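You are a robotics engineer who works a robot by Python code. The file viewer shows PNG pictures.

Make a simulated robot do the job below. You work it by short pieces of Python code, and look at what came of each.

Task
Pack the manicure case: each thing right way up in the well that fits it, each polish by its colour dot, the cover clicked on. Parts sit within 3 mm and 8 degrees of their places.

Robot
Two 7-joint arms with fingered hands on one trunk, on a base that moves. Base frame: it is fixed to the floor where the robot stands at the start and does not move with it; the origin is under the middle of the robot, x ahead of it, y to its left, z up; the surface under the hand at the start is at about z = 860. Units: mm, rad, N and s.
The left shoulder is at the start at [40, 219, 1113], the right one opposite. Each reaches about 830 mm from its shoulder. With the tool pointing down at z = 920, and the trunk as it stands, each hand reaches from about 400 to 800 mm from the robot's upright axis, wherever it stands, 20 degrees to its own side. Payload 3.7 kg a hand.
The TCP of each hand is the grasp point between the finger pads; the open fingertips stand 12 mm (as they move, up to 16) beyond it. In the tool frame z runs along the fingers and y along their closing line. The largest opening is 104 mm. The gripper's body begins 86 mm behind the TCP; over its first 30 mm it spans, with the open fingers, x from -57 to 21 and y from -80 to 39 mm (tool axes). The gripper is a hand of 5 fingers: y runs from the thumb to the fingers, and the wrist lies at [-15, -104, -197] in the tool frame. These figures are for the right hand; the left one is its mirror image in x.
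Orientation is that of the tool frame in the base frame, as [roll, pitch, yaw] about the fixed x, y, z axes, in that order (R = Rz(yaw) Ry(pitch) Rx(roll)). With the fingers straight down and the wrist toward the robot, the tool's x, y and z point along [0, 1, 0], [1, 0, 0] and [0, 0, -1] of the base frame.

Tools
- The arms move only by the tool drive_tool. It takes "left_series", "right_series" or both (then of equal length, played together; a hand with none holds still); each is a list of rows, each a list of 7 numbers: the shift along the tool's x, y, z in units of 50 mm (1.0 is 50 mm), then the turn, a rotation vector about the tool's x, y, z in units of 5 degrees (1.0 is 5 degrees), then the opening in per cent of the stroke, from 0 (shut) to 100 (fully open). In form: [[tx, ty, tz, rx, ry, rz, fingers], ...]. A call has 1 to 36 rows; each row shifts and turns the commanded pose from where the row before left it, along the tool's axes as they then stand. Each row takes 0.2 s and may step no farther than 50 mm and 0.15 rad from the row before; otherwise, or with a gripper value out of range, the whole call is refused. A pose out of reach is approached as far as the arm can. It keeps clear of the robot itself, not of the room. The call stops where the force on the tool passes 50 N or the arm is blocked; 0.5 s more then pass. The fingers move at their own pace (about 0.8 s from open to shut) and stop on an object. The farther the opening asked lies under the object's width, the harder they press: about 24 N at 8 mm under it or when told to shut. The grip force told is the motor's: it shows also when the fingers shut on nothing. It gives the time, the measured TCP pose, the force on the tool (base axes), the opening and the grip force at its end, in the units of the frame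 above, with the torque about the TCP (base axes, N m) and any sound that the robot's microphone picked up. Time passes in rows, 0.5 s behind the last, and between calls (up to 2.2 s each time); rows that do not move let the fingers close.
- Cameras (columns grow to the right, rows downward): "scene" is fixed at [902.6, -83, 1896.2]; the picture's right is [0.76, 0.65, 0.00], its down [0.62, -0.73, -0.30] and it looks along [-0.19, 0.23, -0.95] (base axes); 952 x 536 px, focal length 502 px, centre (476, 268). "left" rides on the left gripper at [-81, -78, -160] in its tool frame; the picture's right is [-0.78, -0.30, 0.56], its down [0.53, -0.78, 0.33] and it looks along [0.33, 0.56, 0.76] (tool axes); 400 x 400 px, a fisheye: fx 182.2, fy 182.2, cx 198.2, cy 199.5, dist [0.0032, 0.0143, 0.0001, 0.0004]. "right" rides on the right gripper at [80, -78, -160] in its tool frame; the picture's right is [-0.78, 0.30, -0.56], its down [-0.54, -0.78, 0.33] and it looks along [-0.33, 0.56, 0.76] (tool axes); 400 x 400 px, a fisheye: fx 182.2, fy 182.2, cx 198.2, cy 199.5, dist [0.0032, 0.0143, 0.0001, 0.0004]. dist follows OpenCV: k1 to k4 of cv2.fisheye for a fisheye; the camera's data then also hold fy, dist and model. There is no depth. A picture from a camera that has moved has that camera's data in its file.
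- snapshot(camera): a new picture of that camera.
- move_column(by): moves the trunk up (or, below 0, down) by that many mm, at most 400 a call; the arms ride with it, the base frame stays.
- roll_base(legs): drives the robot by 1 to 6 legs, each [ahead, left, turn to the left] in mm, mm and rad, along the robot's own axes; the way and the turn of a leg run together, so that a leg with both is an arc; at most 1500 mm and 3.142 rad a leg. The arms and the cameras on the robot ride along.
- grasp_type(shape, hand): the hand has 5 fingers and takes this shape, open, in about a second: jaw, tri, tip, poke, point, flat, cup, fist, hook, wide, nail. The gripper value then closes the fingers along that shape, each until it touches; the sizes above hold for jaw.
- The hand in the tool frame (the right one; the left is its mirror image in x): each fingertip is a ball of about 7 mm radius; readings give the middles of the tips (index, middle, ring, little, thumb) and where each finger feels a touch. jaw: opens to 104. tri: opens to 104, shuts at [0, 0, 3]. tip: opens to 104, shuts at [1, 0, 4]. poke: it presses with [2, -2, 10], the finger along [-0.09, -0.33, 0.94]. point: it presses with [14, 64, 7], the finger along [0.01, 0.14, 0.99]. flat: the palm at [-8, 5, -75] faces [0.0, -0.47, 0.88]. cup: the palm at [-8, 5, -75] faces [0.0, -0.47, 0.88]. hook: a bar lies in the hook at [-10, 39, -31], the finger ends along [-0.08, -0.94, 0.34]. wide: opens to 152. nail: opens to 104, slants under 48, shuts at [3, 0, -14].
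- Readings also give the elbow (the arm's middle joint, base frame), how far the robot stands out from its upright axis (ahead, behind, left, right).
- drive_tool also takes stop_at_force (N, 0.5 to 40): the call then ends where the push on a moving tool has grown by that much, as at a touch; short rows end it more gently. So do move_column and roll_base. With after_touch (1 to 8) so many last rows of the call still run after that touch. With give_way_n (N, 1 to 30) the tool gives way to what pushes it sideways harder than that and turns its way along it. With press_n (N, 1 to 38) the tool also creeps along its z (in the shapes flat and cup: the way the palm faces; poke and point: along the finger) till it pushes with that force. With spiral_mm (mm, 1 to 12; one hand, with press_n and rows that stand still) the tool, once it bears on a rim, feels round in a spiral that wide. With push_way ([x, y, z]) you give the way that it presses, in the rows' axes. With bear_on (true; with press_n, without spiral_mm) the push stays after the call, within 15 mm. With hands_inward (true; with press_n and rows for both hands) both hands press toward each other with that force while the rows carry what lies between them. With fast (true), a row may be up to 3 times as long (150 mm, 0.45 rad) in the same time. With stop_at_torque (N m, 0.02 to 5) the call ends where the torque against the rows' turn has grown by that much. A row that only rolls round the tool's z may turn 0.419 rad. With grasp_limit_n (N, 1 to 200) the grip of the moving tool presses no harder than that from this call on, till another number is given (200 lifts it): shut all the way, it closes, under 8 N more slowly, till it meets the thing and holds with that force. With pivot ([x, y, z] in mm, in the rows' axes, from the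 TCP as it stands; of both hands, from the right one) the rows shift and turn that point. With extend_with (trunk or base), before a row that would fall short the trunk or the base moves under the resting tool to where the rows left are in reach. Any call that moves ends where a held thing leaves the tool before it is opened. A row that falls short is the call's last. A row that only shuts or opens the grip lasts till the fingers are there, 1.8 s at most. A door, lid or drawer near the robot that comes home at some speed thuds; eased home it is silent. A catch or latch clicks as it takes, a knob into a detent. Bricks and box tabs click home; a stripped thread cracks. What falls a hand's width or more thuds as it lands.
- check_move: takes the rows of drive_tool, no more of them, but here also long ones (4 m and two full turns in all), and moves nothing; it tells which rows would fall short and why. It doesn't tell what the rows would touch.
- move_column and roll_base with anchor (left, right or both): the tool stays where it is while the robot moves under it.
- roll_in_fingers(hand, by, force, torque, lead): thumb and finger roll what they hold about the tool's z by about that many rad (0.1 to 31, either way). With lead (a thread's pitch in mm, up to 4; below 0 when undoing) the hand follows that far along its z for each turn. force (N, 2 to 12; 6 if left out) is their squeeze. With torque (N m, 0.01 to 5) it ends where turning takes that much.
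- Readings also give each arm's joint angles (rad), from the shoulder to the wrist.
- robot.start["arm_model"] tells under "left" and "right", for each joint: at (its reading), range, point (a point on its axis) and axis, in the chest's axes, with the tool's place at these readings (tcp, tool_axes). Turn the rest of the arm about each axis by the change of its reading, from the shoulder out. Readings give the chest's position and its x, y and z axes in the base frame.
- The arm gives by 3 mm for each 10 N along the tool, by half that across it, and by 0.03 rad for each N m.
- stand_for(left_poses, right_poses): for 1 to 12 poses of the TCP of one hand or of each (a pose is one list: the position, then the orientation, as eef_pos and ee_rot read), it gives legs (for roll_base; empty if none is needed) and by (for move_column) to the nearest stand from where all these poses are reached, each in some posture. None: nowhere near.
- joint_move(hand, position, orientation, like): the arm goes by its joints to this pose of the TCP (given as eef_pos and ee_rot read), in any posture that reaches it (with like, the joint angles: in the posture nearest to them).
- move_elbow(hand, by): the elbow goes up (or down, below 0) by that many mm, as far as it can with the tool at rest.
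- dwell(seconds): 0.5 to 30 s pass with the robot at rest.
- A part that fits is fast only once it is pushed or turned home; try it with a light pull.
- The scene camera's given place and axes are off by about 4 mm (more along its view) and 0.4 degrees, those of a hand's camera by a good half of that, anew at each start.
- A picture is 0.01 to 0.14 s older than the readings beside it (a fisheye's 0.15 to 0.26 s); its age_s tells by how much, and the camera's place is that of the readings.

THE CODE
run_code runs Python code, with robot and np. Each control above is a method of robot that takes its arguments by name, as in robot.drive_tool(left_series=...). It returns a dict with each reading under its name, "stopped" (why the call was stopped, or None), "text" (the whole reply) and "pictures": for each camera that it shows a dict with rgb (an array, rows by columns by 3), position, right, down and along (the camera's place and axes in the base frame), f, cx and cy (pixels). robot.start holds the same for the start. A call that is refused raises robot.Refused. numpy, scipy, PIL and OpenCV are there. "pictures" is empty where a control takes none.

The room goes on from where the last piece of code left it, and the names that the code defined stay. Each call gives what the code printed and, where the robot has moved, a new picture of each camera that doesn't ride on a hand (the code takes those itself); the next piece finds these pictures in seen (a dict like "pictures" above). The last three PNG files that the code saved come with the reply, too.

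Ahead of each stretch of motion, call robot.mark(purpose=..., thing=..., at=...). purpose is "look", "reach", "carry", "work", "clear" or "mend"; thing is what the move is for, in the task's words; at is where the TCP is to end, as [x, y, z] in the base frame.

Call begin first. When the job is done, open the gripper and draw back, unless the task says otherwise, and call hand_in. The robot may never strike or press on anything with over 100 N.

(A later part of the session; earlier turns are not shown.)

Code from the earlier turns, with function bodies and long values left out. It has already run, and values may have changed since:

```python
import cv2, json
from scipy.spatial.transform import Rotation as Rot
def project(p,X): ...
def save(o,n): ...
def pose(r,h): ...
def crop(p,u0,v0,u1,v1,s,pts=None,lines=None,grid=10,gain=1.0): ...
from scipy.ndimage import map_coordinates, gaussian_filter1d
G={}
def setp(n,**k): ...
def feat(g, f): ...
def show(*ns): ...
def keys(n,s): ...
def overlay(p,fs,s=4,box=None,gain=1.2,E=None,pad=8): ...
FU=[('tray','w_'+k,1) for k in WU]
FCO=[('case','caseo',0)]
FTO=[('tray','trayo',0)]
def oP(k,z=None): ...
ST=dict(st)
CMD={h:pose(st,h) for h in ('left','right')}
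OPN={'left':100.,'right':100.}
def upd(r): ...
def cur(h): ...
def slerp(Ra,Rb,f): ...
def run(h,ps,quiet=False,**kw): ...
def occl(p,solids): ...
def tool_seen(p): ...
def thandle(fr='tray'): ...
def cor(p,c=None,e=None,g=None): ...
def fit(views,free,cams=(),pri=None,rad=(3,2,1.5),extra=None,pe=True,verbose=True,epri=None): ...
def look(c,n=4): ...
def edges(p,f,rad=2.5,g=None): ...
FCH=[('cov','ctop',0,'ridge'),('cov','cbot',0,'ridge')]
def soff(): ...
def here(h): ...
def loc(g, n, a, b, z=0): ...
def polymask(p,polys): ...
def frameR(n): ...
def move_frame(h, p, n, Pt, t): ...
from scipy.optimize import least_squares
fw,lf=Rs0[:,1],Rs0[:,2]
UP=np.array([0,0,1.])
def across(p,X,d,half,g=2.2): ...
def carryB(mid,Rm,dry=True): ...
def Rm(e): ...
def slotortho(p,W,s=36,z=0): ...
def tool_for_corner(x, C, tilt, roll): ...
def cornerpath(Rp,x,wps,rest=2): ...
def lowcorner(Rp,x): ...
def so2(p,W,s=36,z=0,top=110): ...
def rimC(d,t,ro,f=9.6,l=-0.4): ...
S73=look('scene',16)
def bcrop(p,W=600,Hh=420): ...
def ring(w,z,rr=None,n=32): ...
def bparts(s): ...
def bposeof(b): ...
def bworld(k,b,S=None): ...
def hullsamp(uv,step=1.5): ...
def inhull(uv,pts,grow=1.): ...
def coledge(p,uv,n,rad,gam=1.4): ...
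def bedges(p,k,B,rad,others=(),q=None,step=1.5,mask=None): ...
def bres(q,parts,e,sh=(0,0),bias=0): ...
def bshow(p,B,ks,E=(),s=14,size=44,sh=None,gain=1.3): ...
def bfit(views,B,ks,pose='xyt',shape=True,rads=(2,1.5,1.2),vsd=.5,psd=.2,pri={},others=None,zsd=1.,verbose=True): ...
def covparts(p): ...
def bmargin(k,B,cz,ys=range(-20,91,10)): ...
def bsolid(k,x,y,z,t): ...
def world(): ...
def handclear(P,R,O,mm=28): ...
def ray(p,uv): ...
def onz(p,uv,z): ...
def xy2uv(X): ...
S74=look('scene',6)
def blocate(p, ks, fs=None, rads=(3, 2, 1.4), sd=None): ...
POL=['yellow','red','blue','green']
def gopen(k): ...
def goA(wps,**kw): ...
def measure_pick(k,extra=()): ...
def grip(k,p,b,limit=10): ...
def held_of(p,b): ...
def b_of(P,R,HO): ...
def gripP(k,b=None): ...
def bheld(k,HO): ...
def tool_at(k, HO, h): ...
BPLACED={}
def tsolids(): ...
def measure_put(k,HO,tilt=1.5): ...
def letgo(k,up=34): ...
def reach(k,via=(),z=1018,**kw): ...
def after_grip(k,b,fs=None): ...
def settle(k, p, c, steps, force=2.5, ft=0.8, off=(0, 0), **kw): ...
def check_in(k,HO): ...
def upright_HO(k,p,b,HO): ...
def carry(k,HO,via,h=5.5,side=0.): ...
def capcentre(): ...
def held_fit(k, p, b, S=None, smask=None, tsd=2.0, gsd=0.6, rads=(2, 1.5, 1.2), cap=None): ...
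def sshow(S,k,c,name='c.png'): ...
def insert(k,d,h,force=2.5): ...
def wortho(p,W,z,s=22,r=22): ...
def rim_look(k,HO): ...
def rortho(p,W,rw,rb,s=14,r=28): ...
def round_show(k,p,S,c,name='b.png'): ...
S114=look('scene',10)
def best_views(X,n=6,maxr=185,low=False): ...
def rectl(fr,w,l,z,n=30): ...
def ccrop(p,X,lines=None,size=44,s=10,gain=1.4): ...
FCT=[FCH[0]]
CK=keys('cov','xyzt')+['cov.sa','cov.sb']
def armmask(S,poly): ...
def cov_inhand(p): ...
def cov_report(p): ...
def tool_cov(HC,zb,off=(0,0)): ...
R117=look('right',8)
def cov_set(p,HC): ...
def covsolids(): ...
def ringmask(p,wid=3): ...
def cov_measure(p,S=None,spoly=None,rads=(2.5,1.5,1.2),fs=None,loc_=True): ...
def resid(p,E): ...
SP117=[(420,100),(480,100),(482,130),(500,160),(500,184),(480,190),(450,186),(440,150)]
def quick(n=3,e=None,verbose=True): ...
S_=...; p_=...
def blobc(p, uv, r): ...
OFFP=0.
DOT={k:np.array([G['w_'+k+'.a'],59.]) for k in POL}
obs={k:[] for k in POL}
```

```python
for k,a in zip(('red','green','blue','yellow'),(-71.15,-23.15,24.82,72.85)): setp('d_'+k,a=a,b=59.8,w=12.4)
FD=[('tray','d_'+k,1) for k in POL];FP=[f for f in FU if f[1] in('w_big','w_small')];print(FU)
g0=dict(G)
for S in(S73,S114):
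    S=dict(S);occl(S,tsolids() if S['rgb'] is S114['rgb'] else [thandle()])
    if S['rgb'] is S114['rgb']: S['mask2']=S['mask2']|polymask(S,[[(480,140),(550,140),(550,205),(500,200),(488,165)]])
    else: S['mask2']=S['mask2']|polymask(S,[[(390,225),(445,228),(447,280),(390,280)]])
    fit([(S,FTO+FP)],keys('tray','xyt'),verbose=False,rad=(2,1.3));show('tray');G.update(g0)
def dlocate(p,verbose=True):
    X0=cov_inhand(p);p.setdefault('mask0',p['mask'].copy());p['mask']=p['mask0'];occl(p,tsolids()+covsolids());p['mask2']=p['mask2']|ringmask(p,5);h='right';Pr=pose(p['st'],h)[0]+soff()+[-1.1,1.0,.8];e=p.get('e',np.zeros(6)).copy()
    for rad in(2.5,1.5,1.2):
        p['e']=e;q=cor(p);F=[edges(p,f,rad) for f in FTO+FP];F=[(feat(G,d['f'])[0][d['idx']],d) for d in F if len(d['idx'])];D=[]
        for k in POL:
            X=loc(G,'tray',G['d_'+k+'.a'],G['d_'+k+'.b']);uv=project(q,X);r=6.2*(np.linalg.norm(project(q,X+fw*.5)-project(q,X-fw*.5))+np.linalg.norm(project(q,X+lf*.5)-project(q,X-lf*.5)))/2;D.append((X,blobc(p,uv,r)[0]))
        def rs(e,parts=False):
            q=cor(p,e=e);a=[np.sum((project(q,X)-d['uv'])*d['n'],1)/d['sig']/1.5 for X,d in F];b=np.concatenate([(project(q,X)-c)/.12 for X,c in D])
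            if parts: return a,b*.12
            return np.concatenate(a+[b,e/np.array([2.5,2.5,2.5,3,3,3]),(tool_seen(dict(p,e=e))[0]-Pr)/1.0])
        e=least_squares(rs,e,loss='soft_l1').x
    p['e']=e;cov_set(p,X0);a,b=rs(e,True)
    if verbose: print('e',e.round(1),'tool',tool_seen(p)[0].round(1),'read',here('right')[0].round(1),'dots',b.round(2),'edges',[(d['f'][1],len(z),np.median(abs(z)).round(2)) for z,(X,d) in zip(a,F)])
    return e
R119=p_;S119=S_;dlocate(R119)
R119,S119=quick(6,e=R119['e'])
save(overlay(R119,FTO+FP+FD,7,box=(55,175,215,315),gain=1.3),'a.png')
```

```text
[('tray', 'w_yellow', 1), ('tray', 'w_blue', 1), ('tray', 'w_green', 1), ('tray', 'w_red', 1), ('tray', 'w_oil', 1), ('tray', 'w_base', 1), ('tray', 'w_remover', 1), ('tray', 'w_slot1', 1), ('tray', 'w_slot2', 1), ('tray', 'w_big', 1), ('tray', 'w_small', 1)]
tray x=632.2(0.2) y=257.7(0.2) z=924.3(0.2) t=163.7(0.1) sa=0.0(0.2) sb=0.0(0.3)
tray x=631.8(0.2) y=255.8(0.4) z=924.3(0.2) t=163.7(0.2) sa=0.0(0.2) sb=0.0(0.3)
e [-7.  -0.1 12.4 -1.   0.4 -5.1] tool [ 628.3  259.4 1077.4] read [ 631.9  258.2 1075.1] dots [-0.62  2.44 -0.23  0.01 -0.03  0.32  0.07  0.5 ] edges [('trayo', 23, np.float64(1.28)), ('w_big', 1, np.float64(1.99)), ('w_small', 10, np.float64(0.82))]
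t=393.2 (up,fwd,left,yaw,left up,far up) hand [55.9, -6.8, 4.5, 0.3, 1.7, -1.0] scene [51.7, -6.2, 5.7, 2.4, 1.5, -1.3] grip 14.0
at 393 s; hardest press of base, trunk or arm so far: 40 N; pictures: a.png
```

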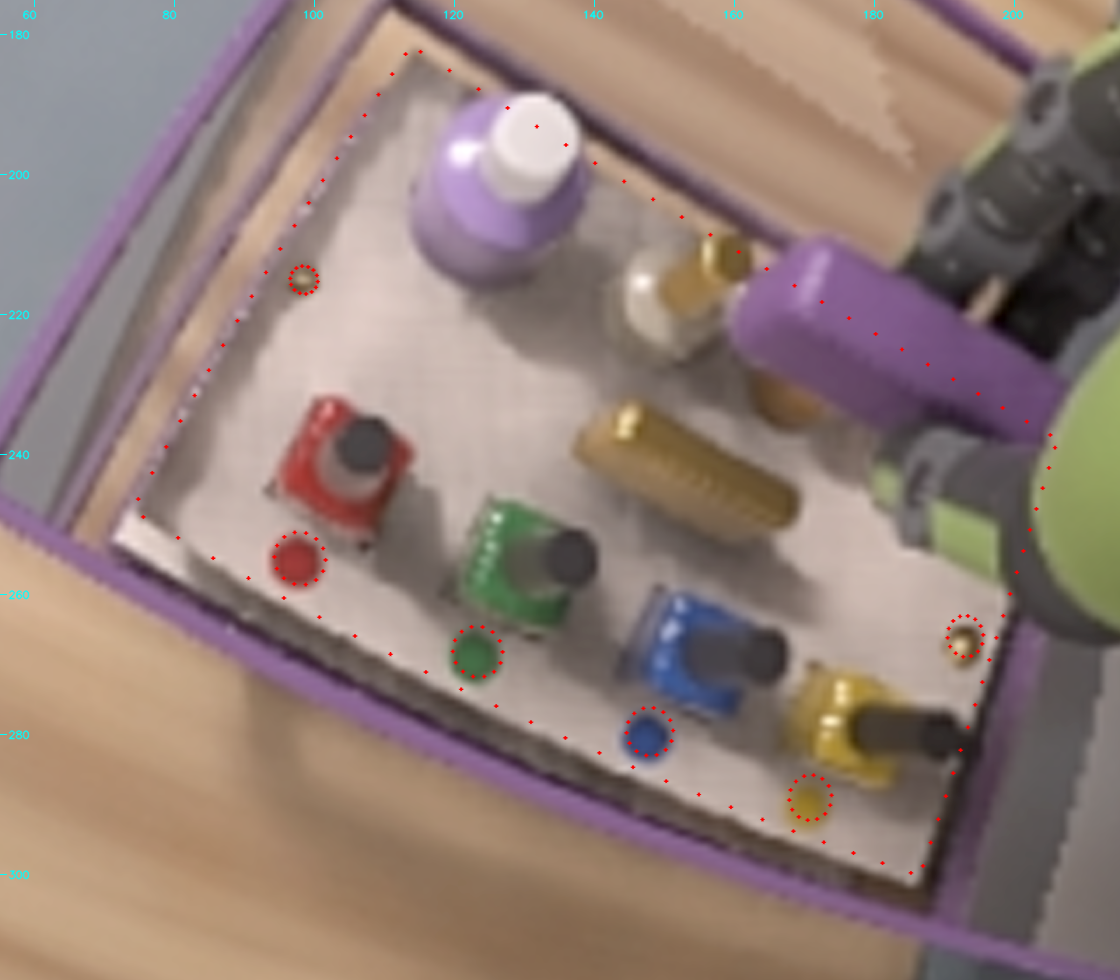

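```python
pts=[loc(G,'tray',a,b) for a,b in((112,70),(112,-70),(-112,-70))]+[loc(G,'case',a,b) for a,b in((-116,76),(116,76))]
save(np.vstack([np.hstack([ccrop(S,X,lines=[rectl('tray',223.6,140,0),rectl('case',232.2,152.4,0)],size=22,s=16,gain=1.1) for X in pts]) for S in(S74,S114)]),'b.png')
def cedges(p,f,rad,mask):
    q=cor(p);X,N=feat(G,f);uv=project(q,X);t=project(q,X+np.cross([0,0,1.],N)*.3)-uv;t/=np.linalg.norm(t,axis=1)[:,None];n=np.c_[-t[:,1],t[:,0]];ok=map_coordinates(mask,[uv[:,1],uv[:,0]],order=0,mode='nearest')==0
    X,uv,n=X[ok],uv[ok],n[ok]
    if not len(X): return None
    o,st,dy=coledge(p,uv,n,rad);ok=(st>.025)&(abs(o)<rad)
    if ok.sum()<3: return None
    return X[ok],(uv+o[:,None]*n)[ok],n[ok],(.2+.006/st+.2*(1-abs(dy)))[ok],f[1]
def dlocate(p,verbose=True,e0=None):
    X0=cov_inhand(p);p.setdefault('mask0',p['mask'].copy());p['mask']=p['mask0'];Pr=pose(p['st'],'right')[0]+soff()+[-1.1,1.0,.8];e=(p.get('e',np.zeros(6)) if e0 is None else e0).copy();x=np.r_[e,0,0]
    for rad in(2.,1.4,1.2):
        p['e']=x[:6];cov_set(p,X0);occl(p,tsolids()+covsolids());m=p['mask2']|ringmask(p,4);F=[c for c in[cedges(p,f,rad,m) for f in FTO+FP+FD] if c]
        def rs(x,parts=False):
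            q=cor(p,e=x[:6]);a=[]
            for X,uv,n,sig,nm in F:
                z=np.sum((project(q,X)-uv)*n,1)
                if nm!='trayo': c=project(q,X.mean(0));z=z+np.sign(np.sum((uv-c)*n,1))*x[6 if nm[0]=='d' else 7]
                a.append(z/sig/(2 if nm=='trayo' else 1.2))
            if parts: return a
            return np.concatenate(a+[x/np.array([2,2,2,3,3,3,.4,.4]),(tool_seen(dict(p,e=x[:6]))[0]-Pr)/1.0])
        x=least_squares(rs,x,loss='soft_l1').x
    p['e']=x[:6];cov_set(p,X0);a=rs(x,True);p['F']=F
    if verbose: print('e',x.round(1),'tool',tool_seen(p)[0].round(1),'read',here('right')[0].round(1),[(c[4],len(z),float(np.median(abs(z)).round(2))) for z,c in zip(a,F)])
    return p['e']
X0=cov_inhand(R119);R119['e']=R117['e'].copy();cov_set(R119,X0);e119=dlocate(R119)
im=overlay(R119,FTO+FP+FD,7,box=(55,175,215,315),gain=1.3)
for X,uv,n,sig,nm in R119['F']:
    for u in uv: cv2.circle(im,tuple(((u-[55,175])*7-.5).round().astype(int)),2,(0,255,255),-1)
save(im,'a.png')
R119,S119=quick(6,e=e119)
```

```text
e [-0.8 -0.7  1.  -2.  -0.4 -3.8  0.   0.1] tool [ 630.6  259.8 1076.5] read [ 631.9  258.2 1075.1] [('trayo', 52, 0.29), ('w_big', 4, 0.67), ('w_small', 13, 0.9), ('d_yellow', 10, 0.3), ('d_red', 14, 0.29), ('d_blue', 14, 0.34), ('d_green', 14, 0.24)]
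t=393.2 (up,fwd,left,yaw,left up,far up) hand [55.0, -4.8, 5.1, 1.1, 1.4, -1.0] scene [51.5, -6.3, 5.8, 2.4, 1.5, -1.3] grip 14.0
at 393 s; hardest press of base, trunk or arm so far: 40 N; pictures: b.png, a.png
```

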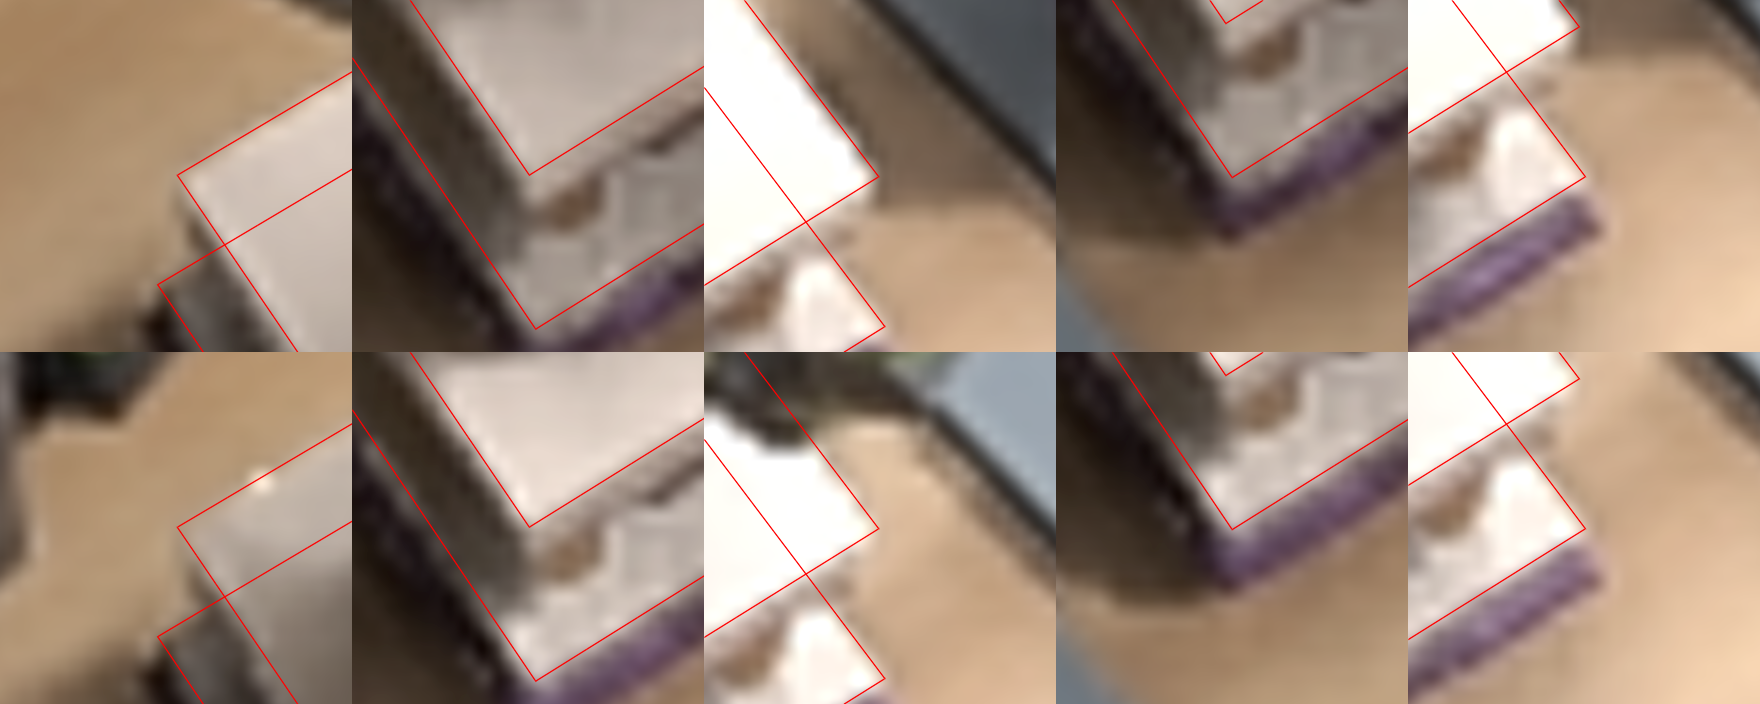

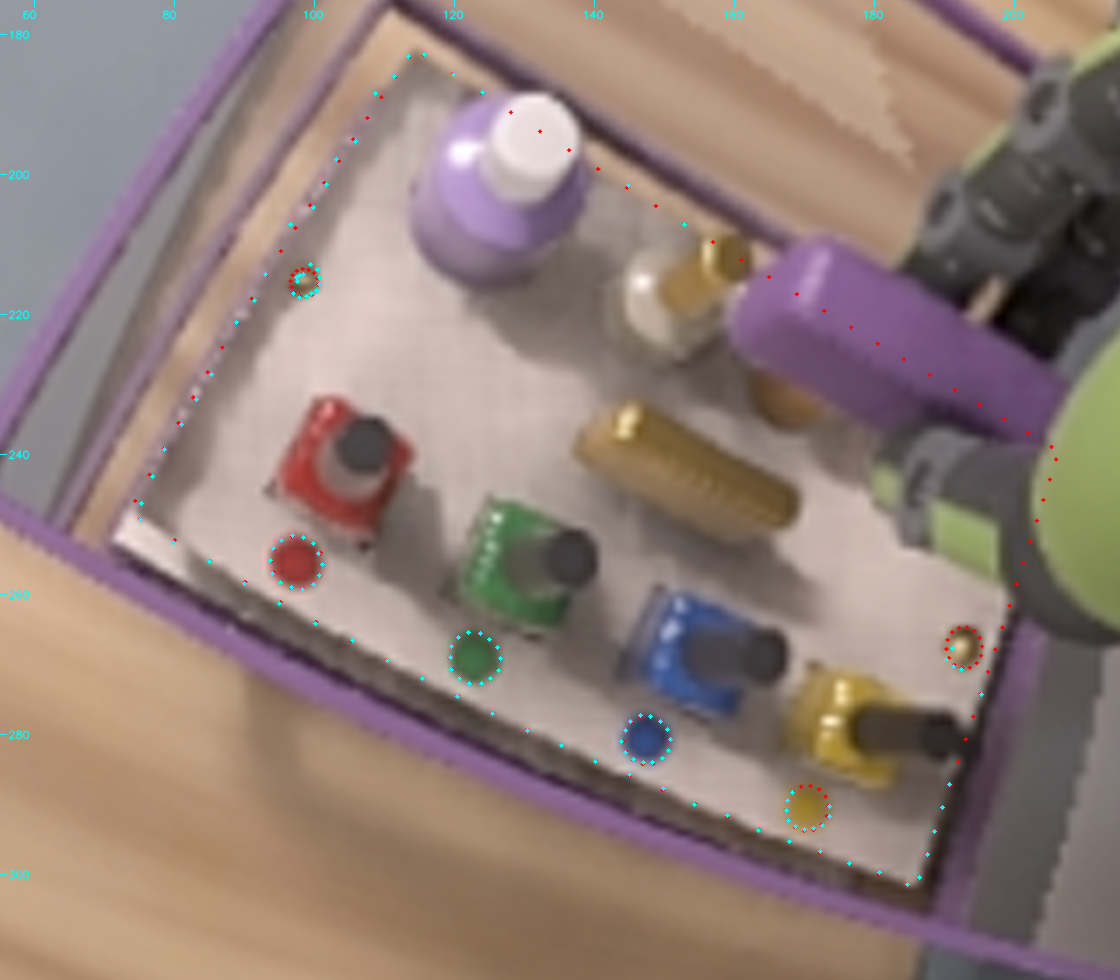

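```python
show('cov');print(cur('right')[0],here('right')[0],CMD['right'][0],OPN)
print(SP117)
p,S=quick(3,e=e119)
save([crop(S['rgb'],(380,60,640,300),4) if False else S['rgb']],'a') if False else None
from PIL import Image
Image.fromarray(p['rgb'].astype(np.uint8)).resize((1000,1000),Image.BICUBIC).save('h.png')
Image.fromarray(S['rgb'].astype(np.uint8)).save('s.png')
```

```text
cov x=629.3(0.5) y=260.2(0.6) z=1060.2(1.4) t=-15.3(0.1) sa=2.5(0.3) sb=-1.7(0.3)
[ 631.6  260.7 1075.7] [ 631.9  258.2 1075.1] [ 631.6  260.8 1075.7] {'left': 31.73076923076923, 'right': 0.0}
[(420, 100), (480, 100), (482, 130), (500, 160), (500, 184), (480, 190), (450, 186), (440, 150)]
t=393.2 (up,fwd,left,yaw,left up,far up) hand [55.0, -4.7, 5.1, 1.1, 1.4, -1.0] scene [51.5, -6.3, 5.8, 2.4, 1.5, -1.3] grip 14.0
at 393 s; hardest press of base, trunk or arm so far: 40 N; pictures: h.png, s.png
```

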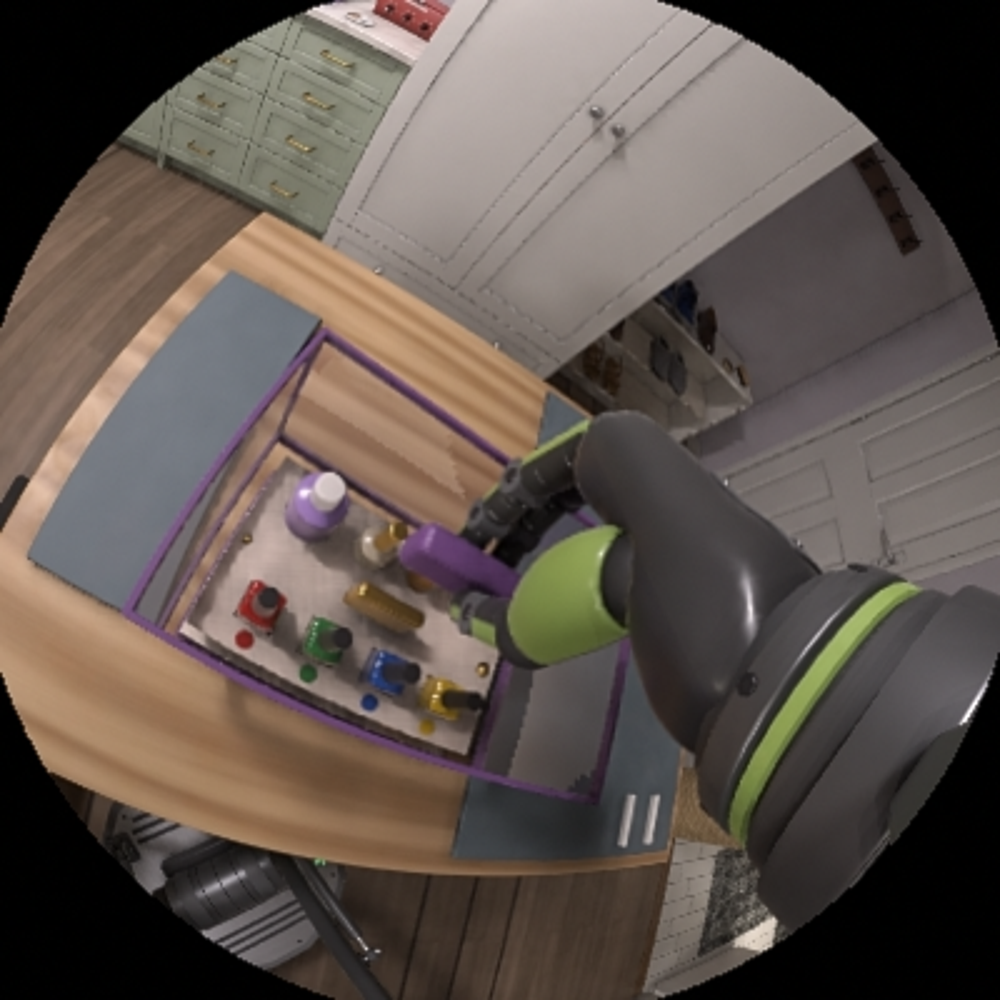

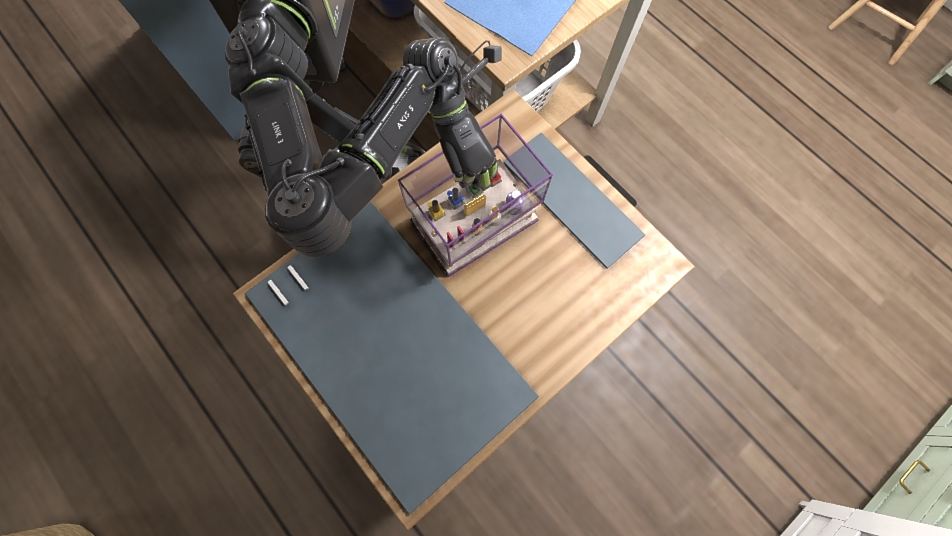

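```python
R120,S120=p,S
save(crop(cor(S),250,250,330,320,10),'a.png')
save(overlay(S,FCH,7,box=(385,100,570,290)),'b.png')
print([k for k in G if k.endswith('.x')])
```

```text
['case.x', 'tray.x', 'cream.x', 'pads.x', 'wax.x', 'gold1.x', 'gold2.x', 'tips.x', 'buffer.x', 'pumice.x', 'fileA.x', 'fileB.x', 'brush.x', 'pumiceH.x', 'held.x', 'pumiceP.x', 'heldB.x', 'creamP.x', 'bufferP.x', 'cover.x', 'stB.x', 'cov.x', 'waxP.x', 'tipsP.x', 'gold1P.x', 'brushP.x', 'gold2P.x', 'padsP.x', 'tray0.x', 'stC.x', 'stD.x', 'stE.x']
at 393 s; hardest press of base, trunk or arm so far: 40 N; pictures: a.png, b.png
```

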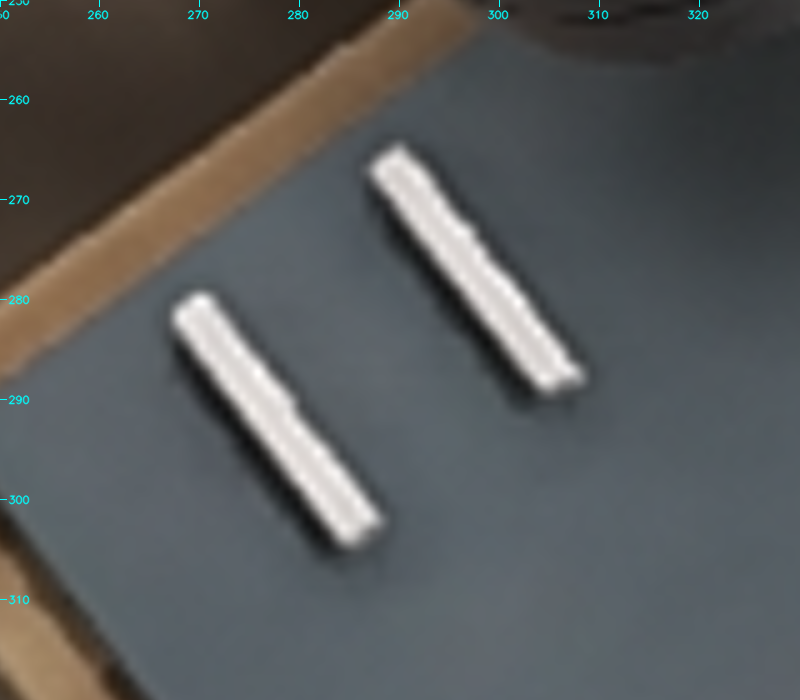

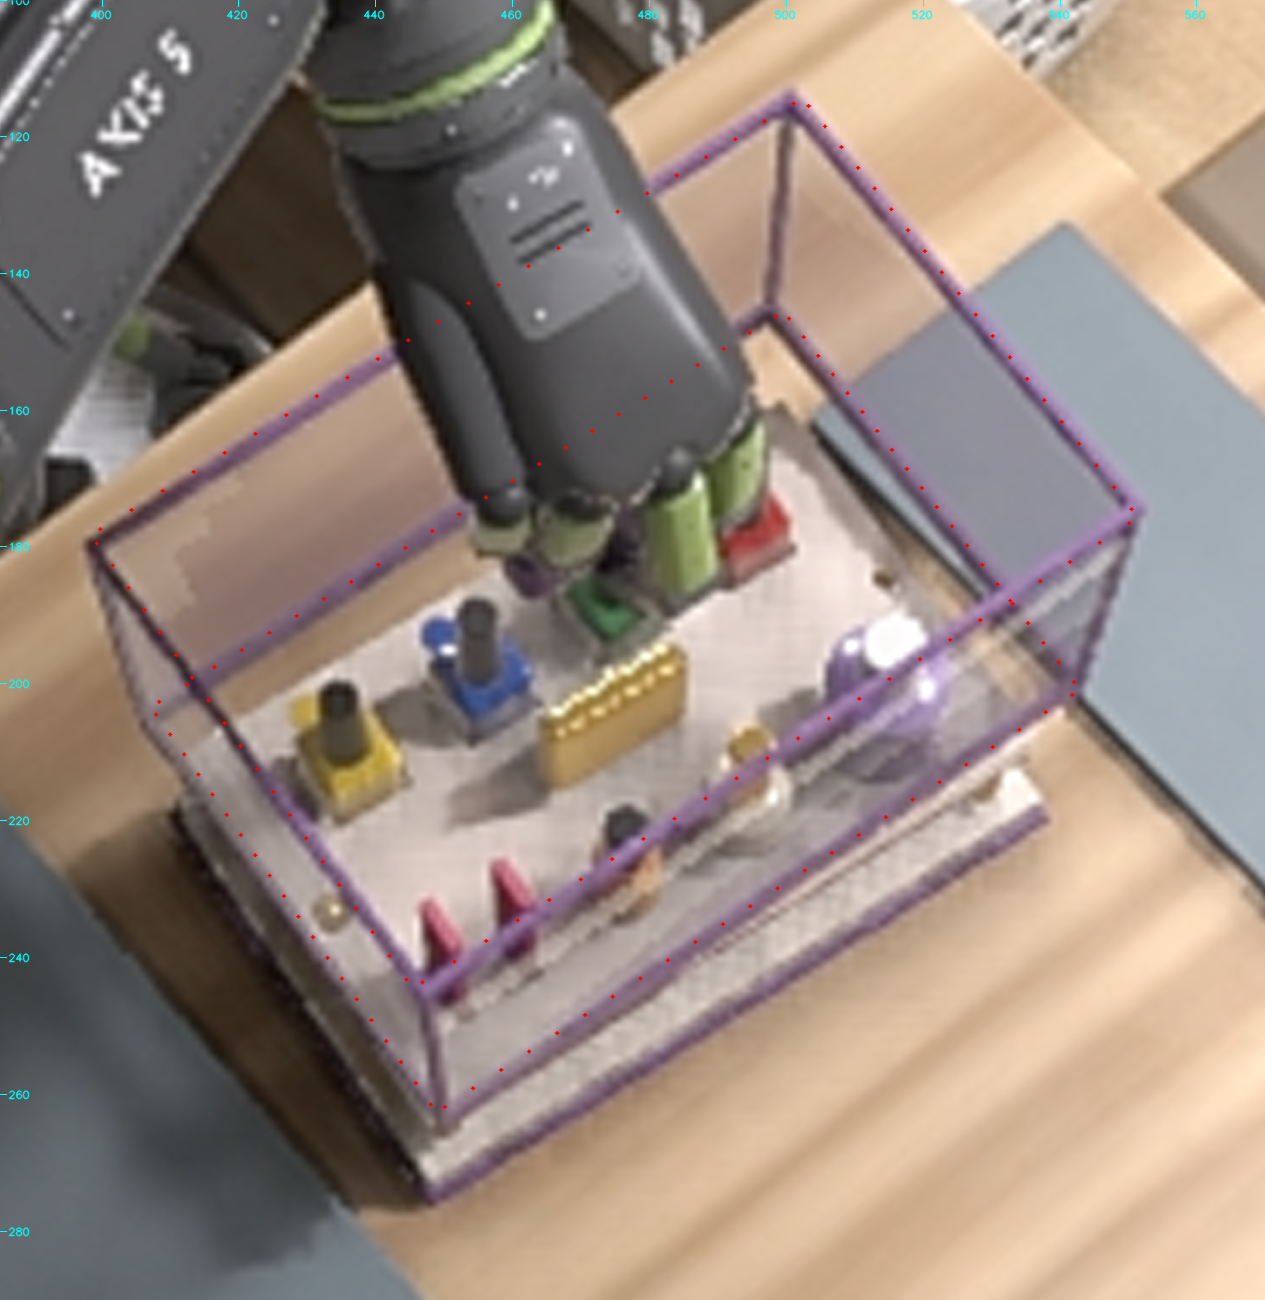

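```python
def setcov(up,f_,l_,yaw,lu,fu):
    setp('cov',t=G['case.t']+yaw,sa=lu/.573,sb=fu/.573)
    B=oP('case')+UP*up+fw*f_+lf*l_;T=B+frameR('cov')@[0,0,125];setp('cov',x=T[0],y=T[1],z=T[2])
setcov(54.5,-5.2,5.3,1.1,1.3,-1.15);cov_report(p);HC=cov_inhand(p)
CMD['right']=cur('right');P0,R0=CMD['right']
Pt=oP('case')+[0,0,125+6]
P1,R1=move_frame('right',p,'cov',Pt,G['case.t']);print(P0,P1,np.degrees(Rot.from_matrix(R1@R0.T).as_rotvec()))
dz=P0[2]-P1[2];ps=[]
zs=[.8,2,4,7,11,15.5,20,24.5,29,33.5,38,42,45,dz-1,dz];fs=[.25,.6,.9,1]+[1]*11
for z,f in zip(zs,fs):
    ps.append((np.r_[P0[:2]+(P1[:2]-P0[:2])*f,P0[2]-z],slerp(R0,R1,f),0))
ps+= [ps[-1]]*2
robot.mark(purpose='carry',thing='cover',at=(P1-[0,0,18]).tolist())
r=run('right',ps,stop_at_force=3)
SP117=[(420, 100), (480, 100), (483, 135), (500, 165), (500, 192), (480, 197), (450, 193), (440, 150)]
setcov(6,0,0,0,0,0)
p=look('right',2);p['e']=e119.copy();cov_set(p,HC);print(oP('cov'));R121=p
S=look('scene',3);S121=S
save(overlay(S,FCH,7,box=(385,100,570,290)),'b.png');save(overlay(p,FCH,5,box=(30,110,270,340)),'a.png')
```

```text
in hand: top [ 0.48 -1.38 16.77] bottom [  3.27  -4.04 141.71] turn (tool axes, deg) [ 1.21  1.29 -1.15]
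[ 631.6  260.7 1075.7] [ 633.19598451  257.98528284 1027.28826216] [-1.56354094 -0.75209382 -1.08687814]
right t=396.8 P [ 634.8  258.4 1027.6] yaw -17.8 err [1.6 0.4 0.3] [-0.03 -0.32 -0.21] F [-0.2, 0.2, -4.4] open 10.2 grip 14.0 | stopped: None
    left_mean force: [-0.25, 0.33, 0.23]
    right_mean force: [0.07, 0.22, -4.27]
    right_touch: [[9.0, 6.0, 3.7], [-8.8, 6.4, 4.3], -, -, [0.0, -9.4, 3.4]]
    right joints allow a turn about the tool's z of: [1.047, -4.712]
    hardest press of base, trunk or arm so far: 40 N
    stops so far: 1
[ 631.99085485  259.15025489 1011.28337757]
at 397 s; hardest press of base, trunk or arm so far: 40 N; pictures: scene, b.png, a.png
```

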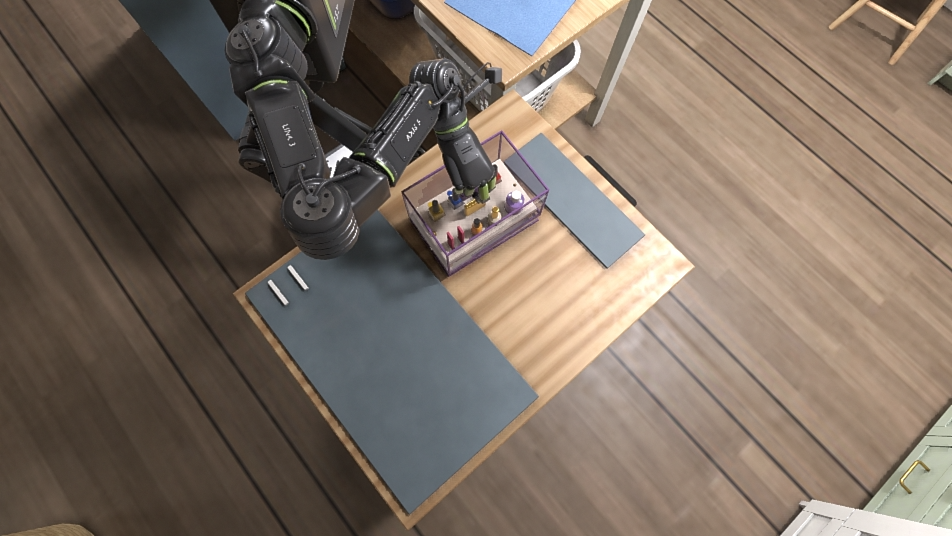

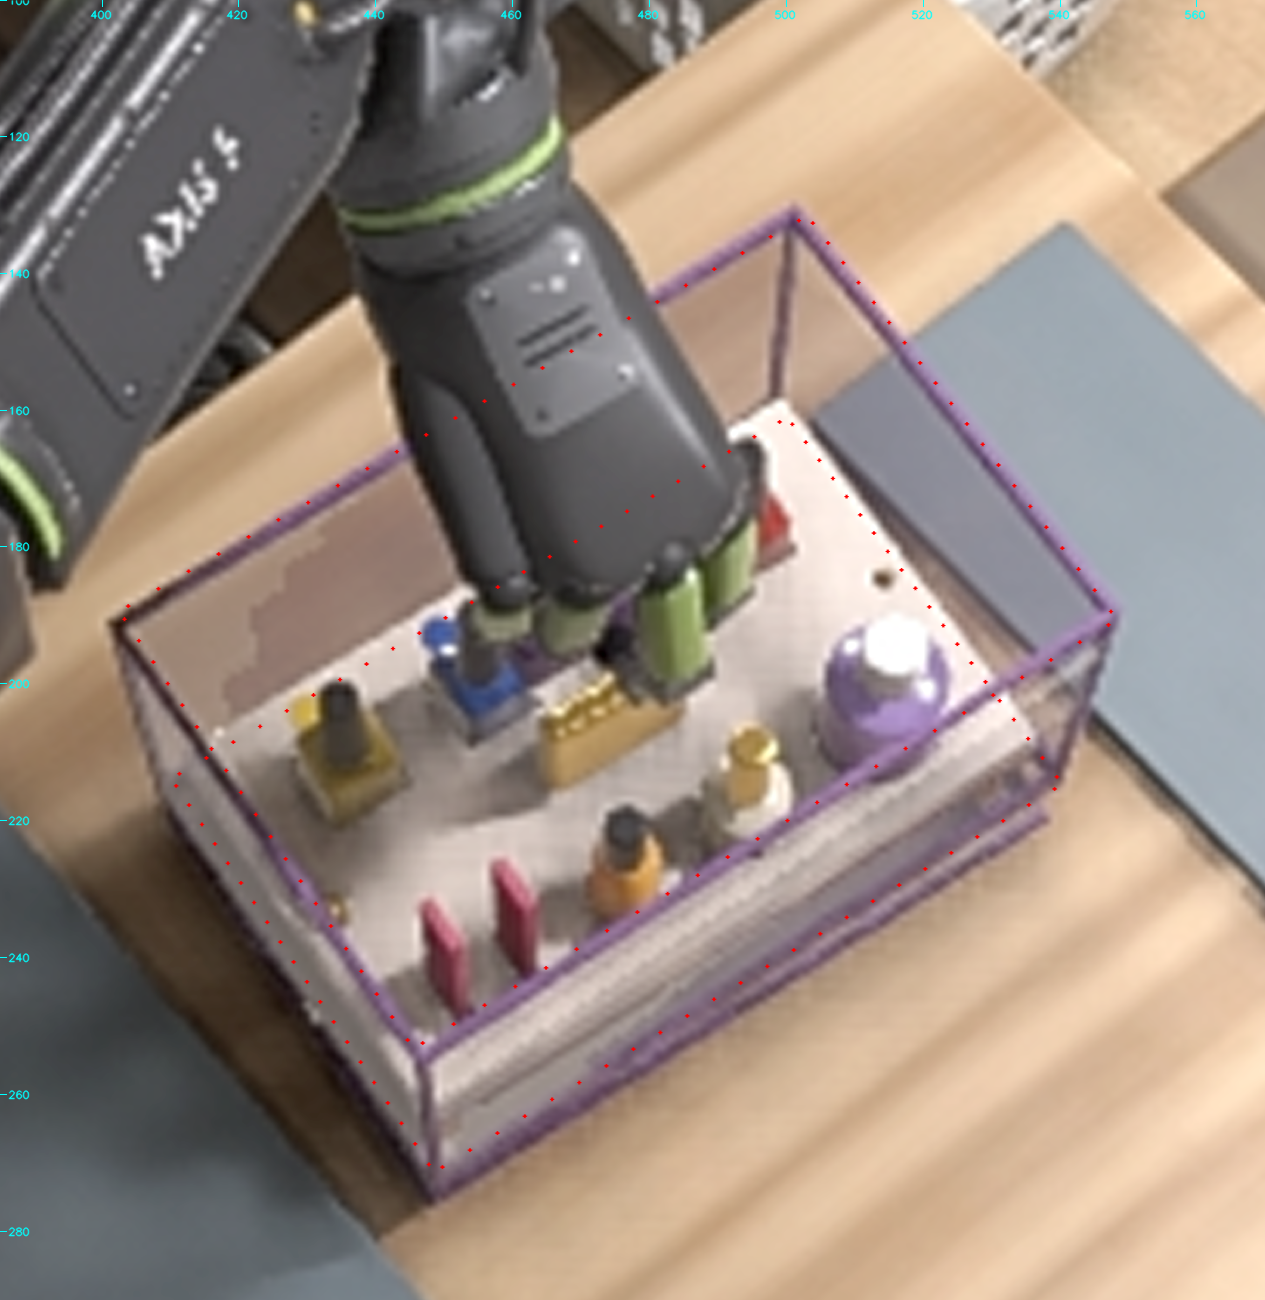

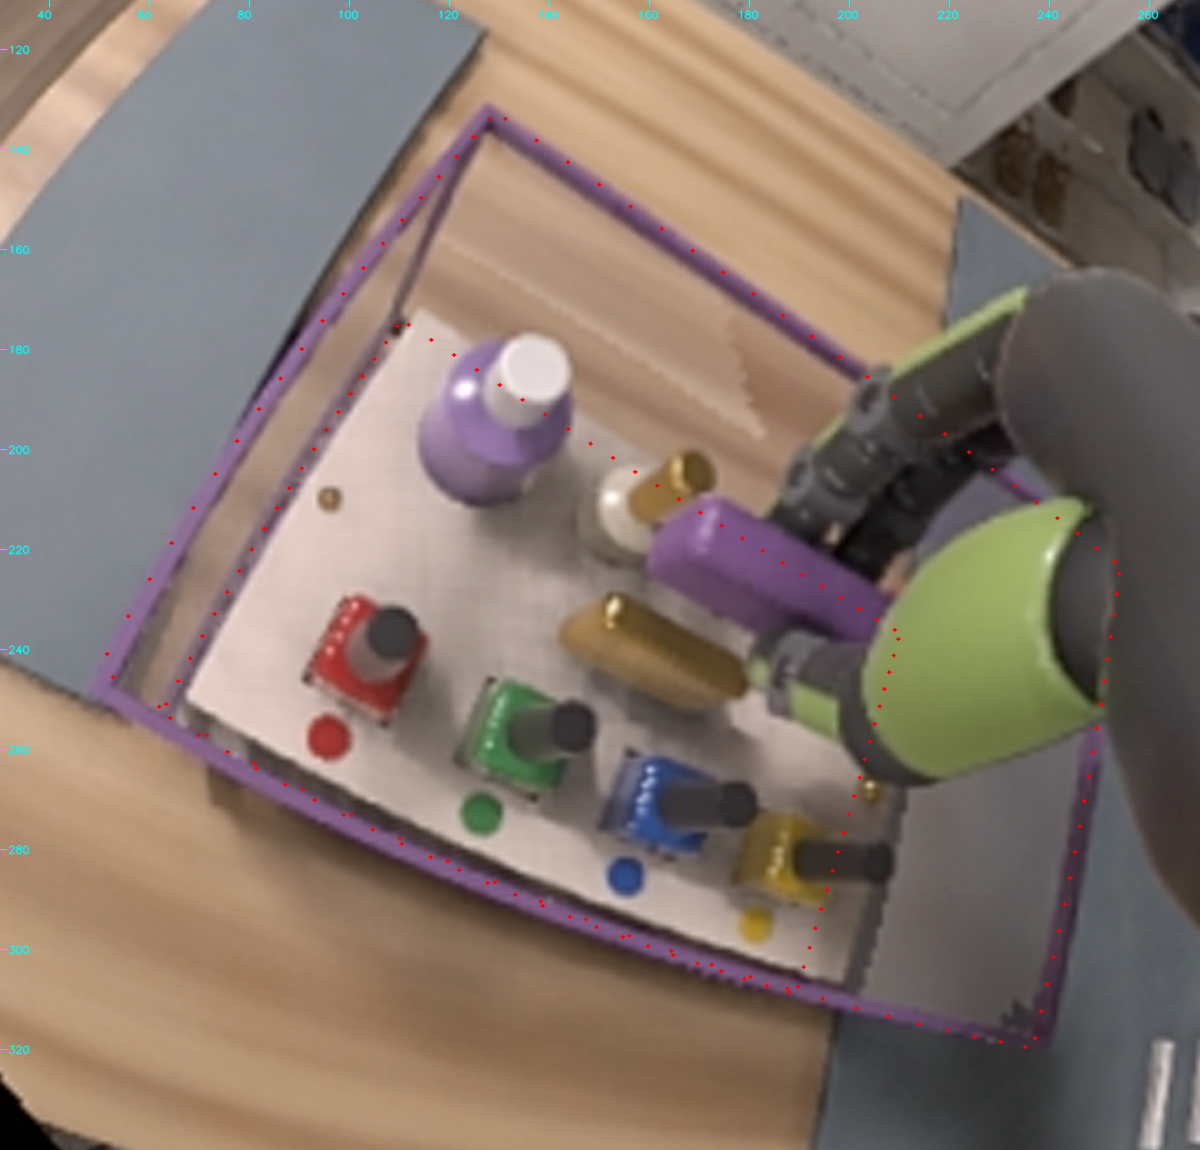

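```python
p=look('right',5);p['e']=e119.copy();cov_set(p,HC);fit([(p,FCT)],CK,pe=False,rad=(5,3,2),verbose=False)
e121=dlocate(p).copy();R121=p
def rpt(tag=''):
    d=(oP('cov')+frameR('cov')@[0,0,-125]-oP('case'))@np.c_[UP,fw,lf];dt=(oP('cov')-oP('case'))@np.c_[UP,fw,lf]
    print(tag,'bottom',d.round(2),'top',dt.round(2),'yaw %.2f left-up %.2f far-up %.2f'%(G['cov.t']-G['case.t'],G['cov.sa']*.573,G['cov.sb']*.573))
def hmask(p):
    q=cor(p);m=np.zeros((400,400),np.uint8);cv2.fillConvexPoly(m,cv2.convexHull(project(q,covsolids()[0]).round().astype(np.int32)),1);p.setdefault('mask0',p['mask'].copy());p['mask']=p['mask0']|cv2.dilate(m,np.ones((5,5),np.uint8));p.pop('mask2',None)
    pb=dict(p);mb=np.zeros((400,400),np.uint8);cv2.polylines(mb,[project(q,rectl('cov',236,157,-1.5)).round().astype(np.int32)],True,1,11)
    cv2.fillConvexPoly(mb,cv2.convexHull(project(q,np.vstack([rectl('tray',226,140,0),rectl('tray',226,140,-12)])).round().astype(np.int32)),1)
    pb['mask']=p['mask']|mb;return pb
pb=hmask(p)
fit([(p,FCT)],CK,pe=False,rad=(3,2,1.3));rpt('hand top');show('cov')
fit([(p,FCT),(pb,[FCH[1]])],CK,pe=False,rad=(2,1.3));rpt('hand both');show('cov');gh={k:G[k] for k in CK}
S=look('scene',6);S121=S;SP121=[(425,100),(475,100),(482,140),(499,165),(498,190),(488,204),(450,200),(440,155)];S['mask']=polymask(S,[SP121])
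fit([(S,FCT)],CK,pe=False,rad=(3,2,1.3));rpt('scene top');show('cov')
G.update(gh)
fit([(S,FCT),(p,FCT)],CK,pe=False,rad=(2,1.3));rpt('both tops');show('cov')
print(FCH,FCT,FCO,FTO,fw,lf)
print({k:round(G[k],2) for k in G if k.startswith(('cov','case','tray.'))})
save(crop(cor(S),400,200,480,285,15,grid=10),'a.png');save(crop(cor(S),480,170,560,255,15,grid=10),'b.png')
```

```text
e [-0.9  0.5 -1.1 -1.2 -0.4 -2.8  0.1  0.2] tool [ 633.3  257.2 1027.9] read [ 635.1  255.9 1027. ] [('trayo', 34, 0.18), ('w_small', 14, 0.23), ('d_yellow', 10, 0.16), ('d_red', 14, 0.28), ('d_blue', 14, 0.29), ('d_green', 14, 0.15)]
fit [('right', 66, 0.21)]
hand top bottom [5.97 0.62 0.74] top [1.3096e+02 7.0000e-01 3.0000e-02] yaw 0.92 left-up 0.33 far-up -0.03
cov x=632.0(0.2) y=257.4(0.3) z=1011.2(0.4) t=-15.4(0.1) sa=0.6(0.9) sb=-0.0(1.1)
fit [('right', 66, 0.21), ('right', 9, 0.41)]
hand both bottom [5.84 1.05 0.44] top [1.3084e+02 6.9000e-01 1.2000e-01] yaw 0.89 left-up 0.14 far-up 0.17
cov x=632.0(0.2) y=257.5(0.2) z=1011.1(0.3) t=-15.5(0.1) sa=0.3(0.4) sb=0.3(0.6)
fit [('scene', 68, 0.17)]
scene top bottom [3.74 0.42 2.1 ] top [128.73  -0.13   0.84] yaw 0.82 left-up 0.57 far-up 0.26
cov x=631.4(1.1) y=258.4(1.2) z=1009.0(3.5) t=-15.5(0.2) sa=1.0(1.2) sb=0.5(1.0)
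fit [('scene', 68, 0.34), ('right', 66, 0.24)]
both tops bottom [5.86 1.26 0.5 ] top [130.85   0.69   0.23] yaw 0.93 left-up 0.12 far-up 0.27
cov x=632.0(0.1) y=257.6(0.2) z=1011.1(0.3) t=-15.4(0.1) sa=0.2(0.4) sb=0.5(0.5)
[('cov', 'ctop', 0, 'ridge'), ('cov', 'cbot', 0, 'ridge')] [('cov', 'ctop', 0, 'ridge')] [('case', 'caseo', 0)] [('tray', 'trayo', 0)] [ 0.9597035  -0.28101458  0.        ] [ 2.81014583e-01  9.59703498e-01 -2.22044605e-16]
{'case.x': np.float64(631.27), 'case.y': np.float64(257.57), 'case.z': np.float64(880.26), 'case.t': np.float64(-16.36), 'tray.x': np.float64(632.01), 'tray.y': np.float64(257.73), 'tray.z': np.float64(924.26), 'tray.t': np.float64(163.68), 'caseo.a': 0.0, 'caseo.b': 0.0, 'caseo.w': np.float64(232.16), 'caseo.l': np.float64(152.37), 'cover.x': np.float64(754.75), 'cover.y': np.float64(-72.71), 'cover.z': np.float64(992.63), 'cover.t': np.float64(-9.5), 'covero.w': 238.0, 'covero.l': 160.0, 'cov.x': np.float64(632.0), 'cov.y': np.float64(257.6), 'cov.z': np.float64(1011.11), 'cov.t': np.float64(-15.44), 'tray.sa': 0.0, 'tray.sb': 0.0, 'cov.sa': np.float64(0.21), 'cov.sb': np.float64(0.46)}
at 397 s; hardest press of base, trunk or arm so far: 40 N; pictures: a.png, b.png
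```

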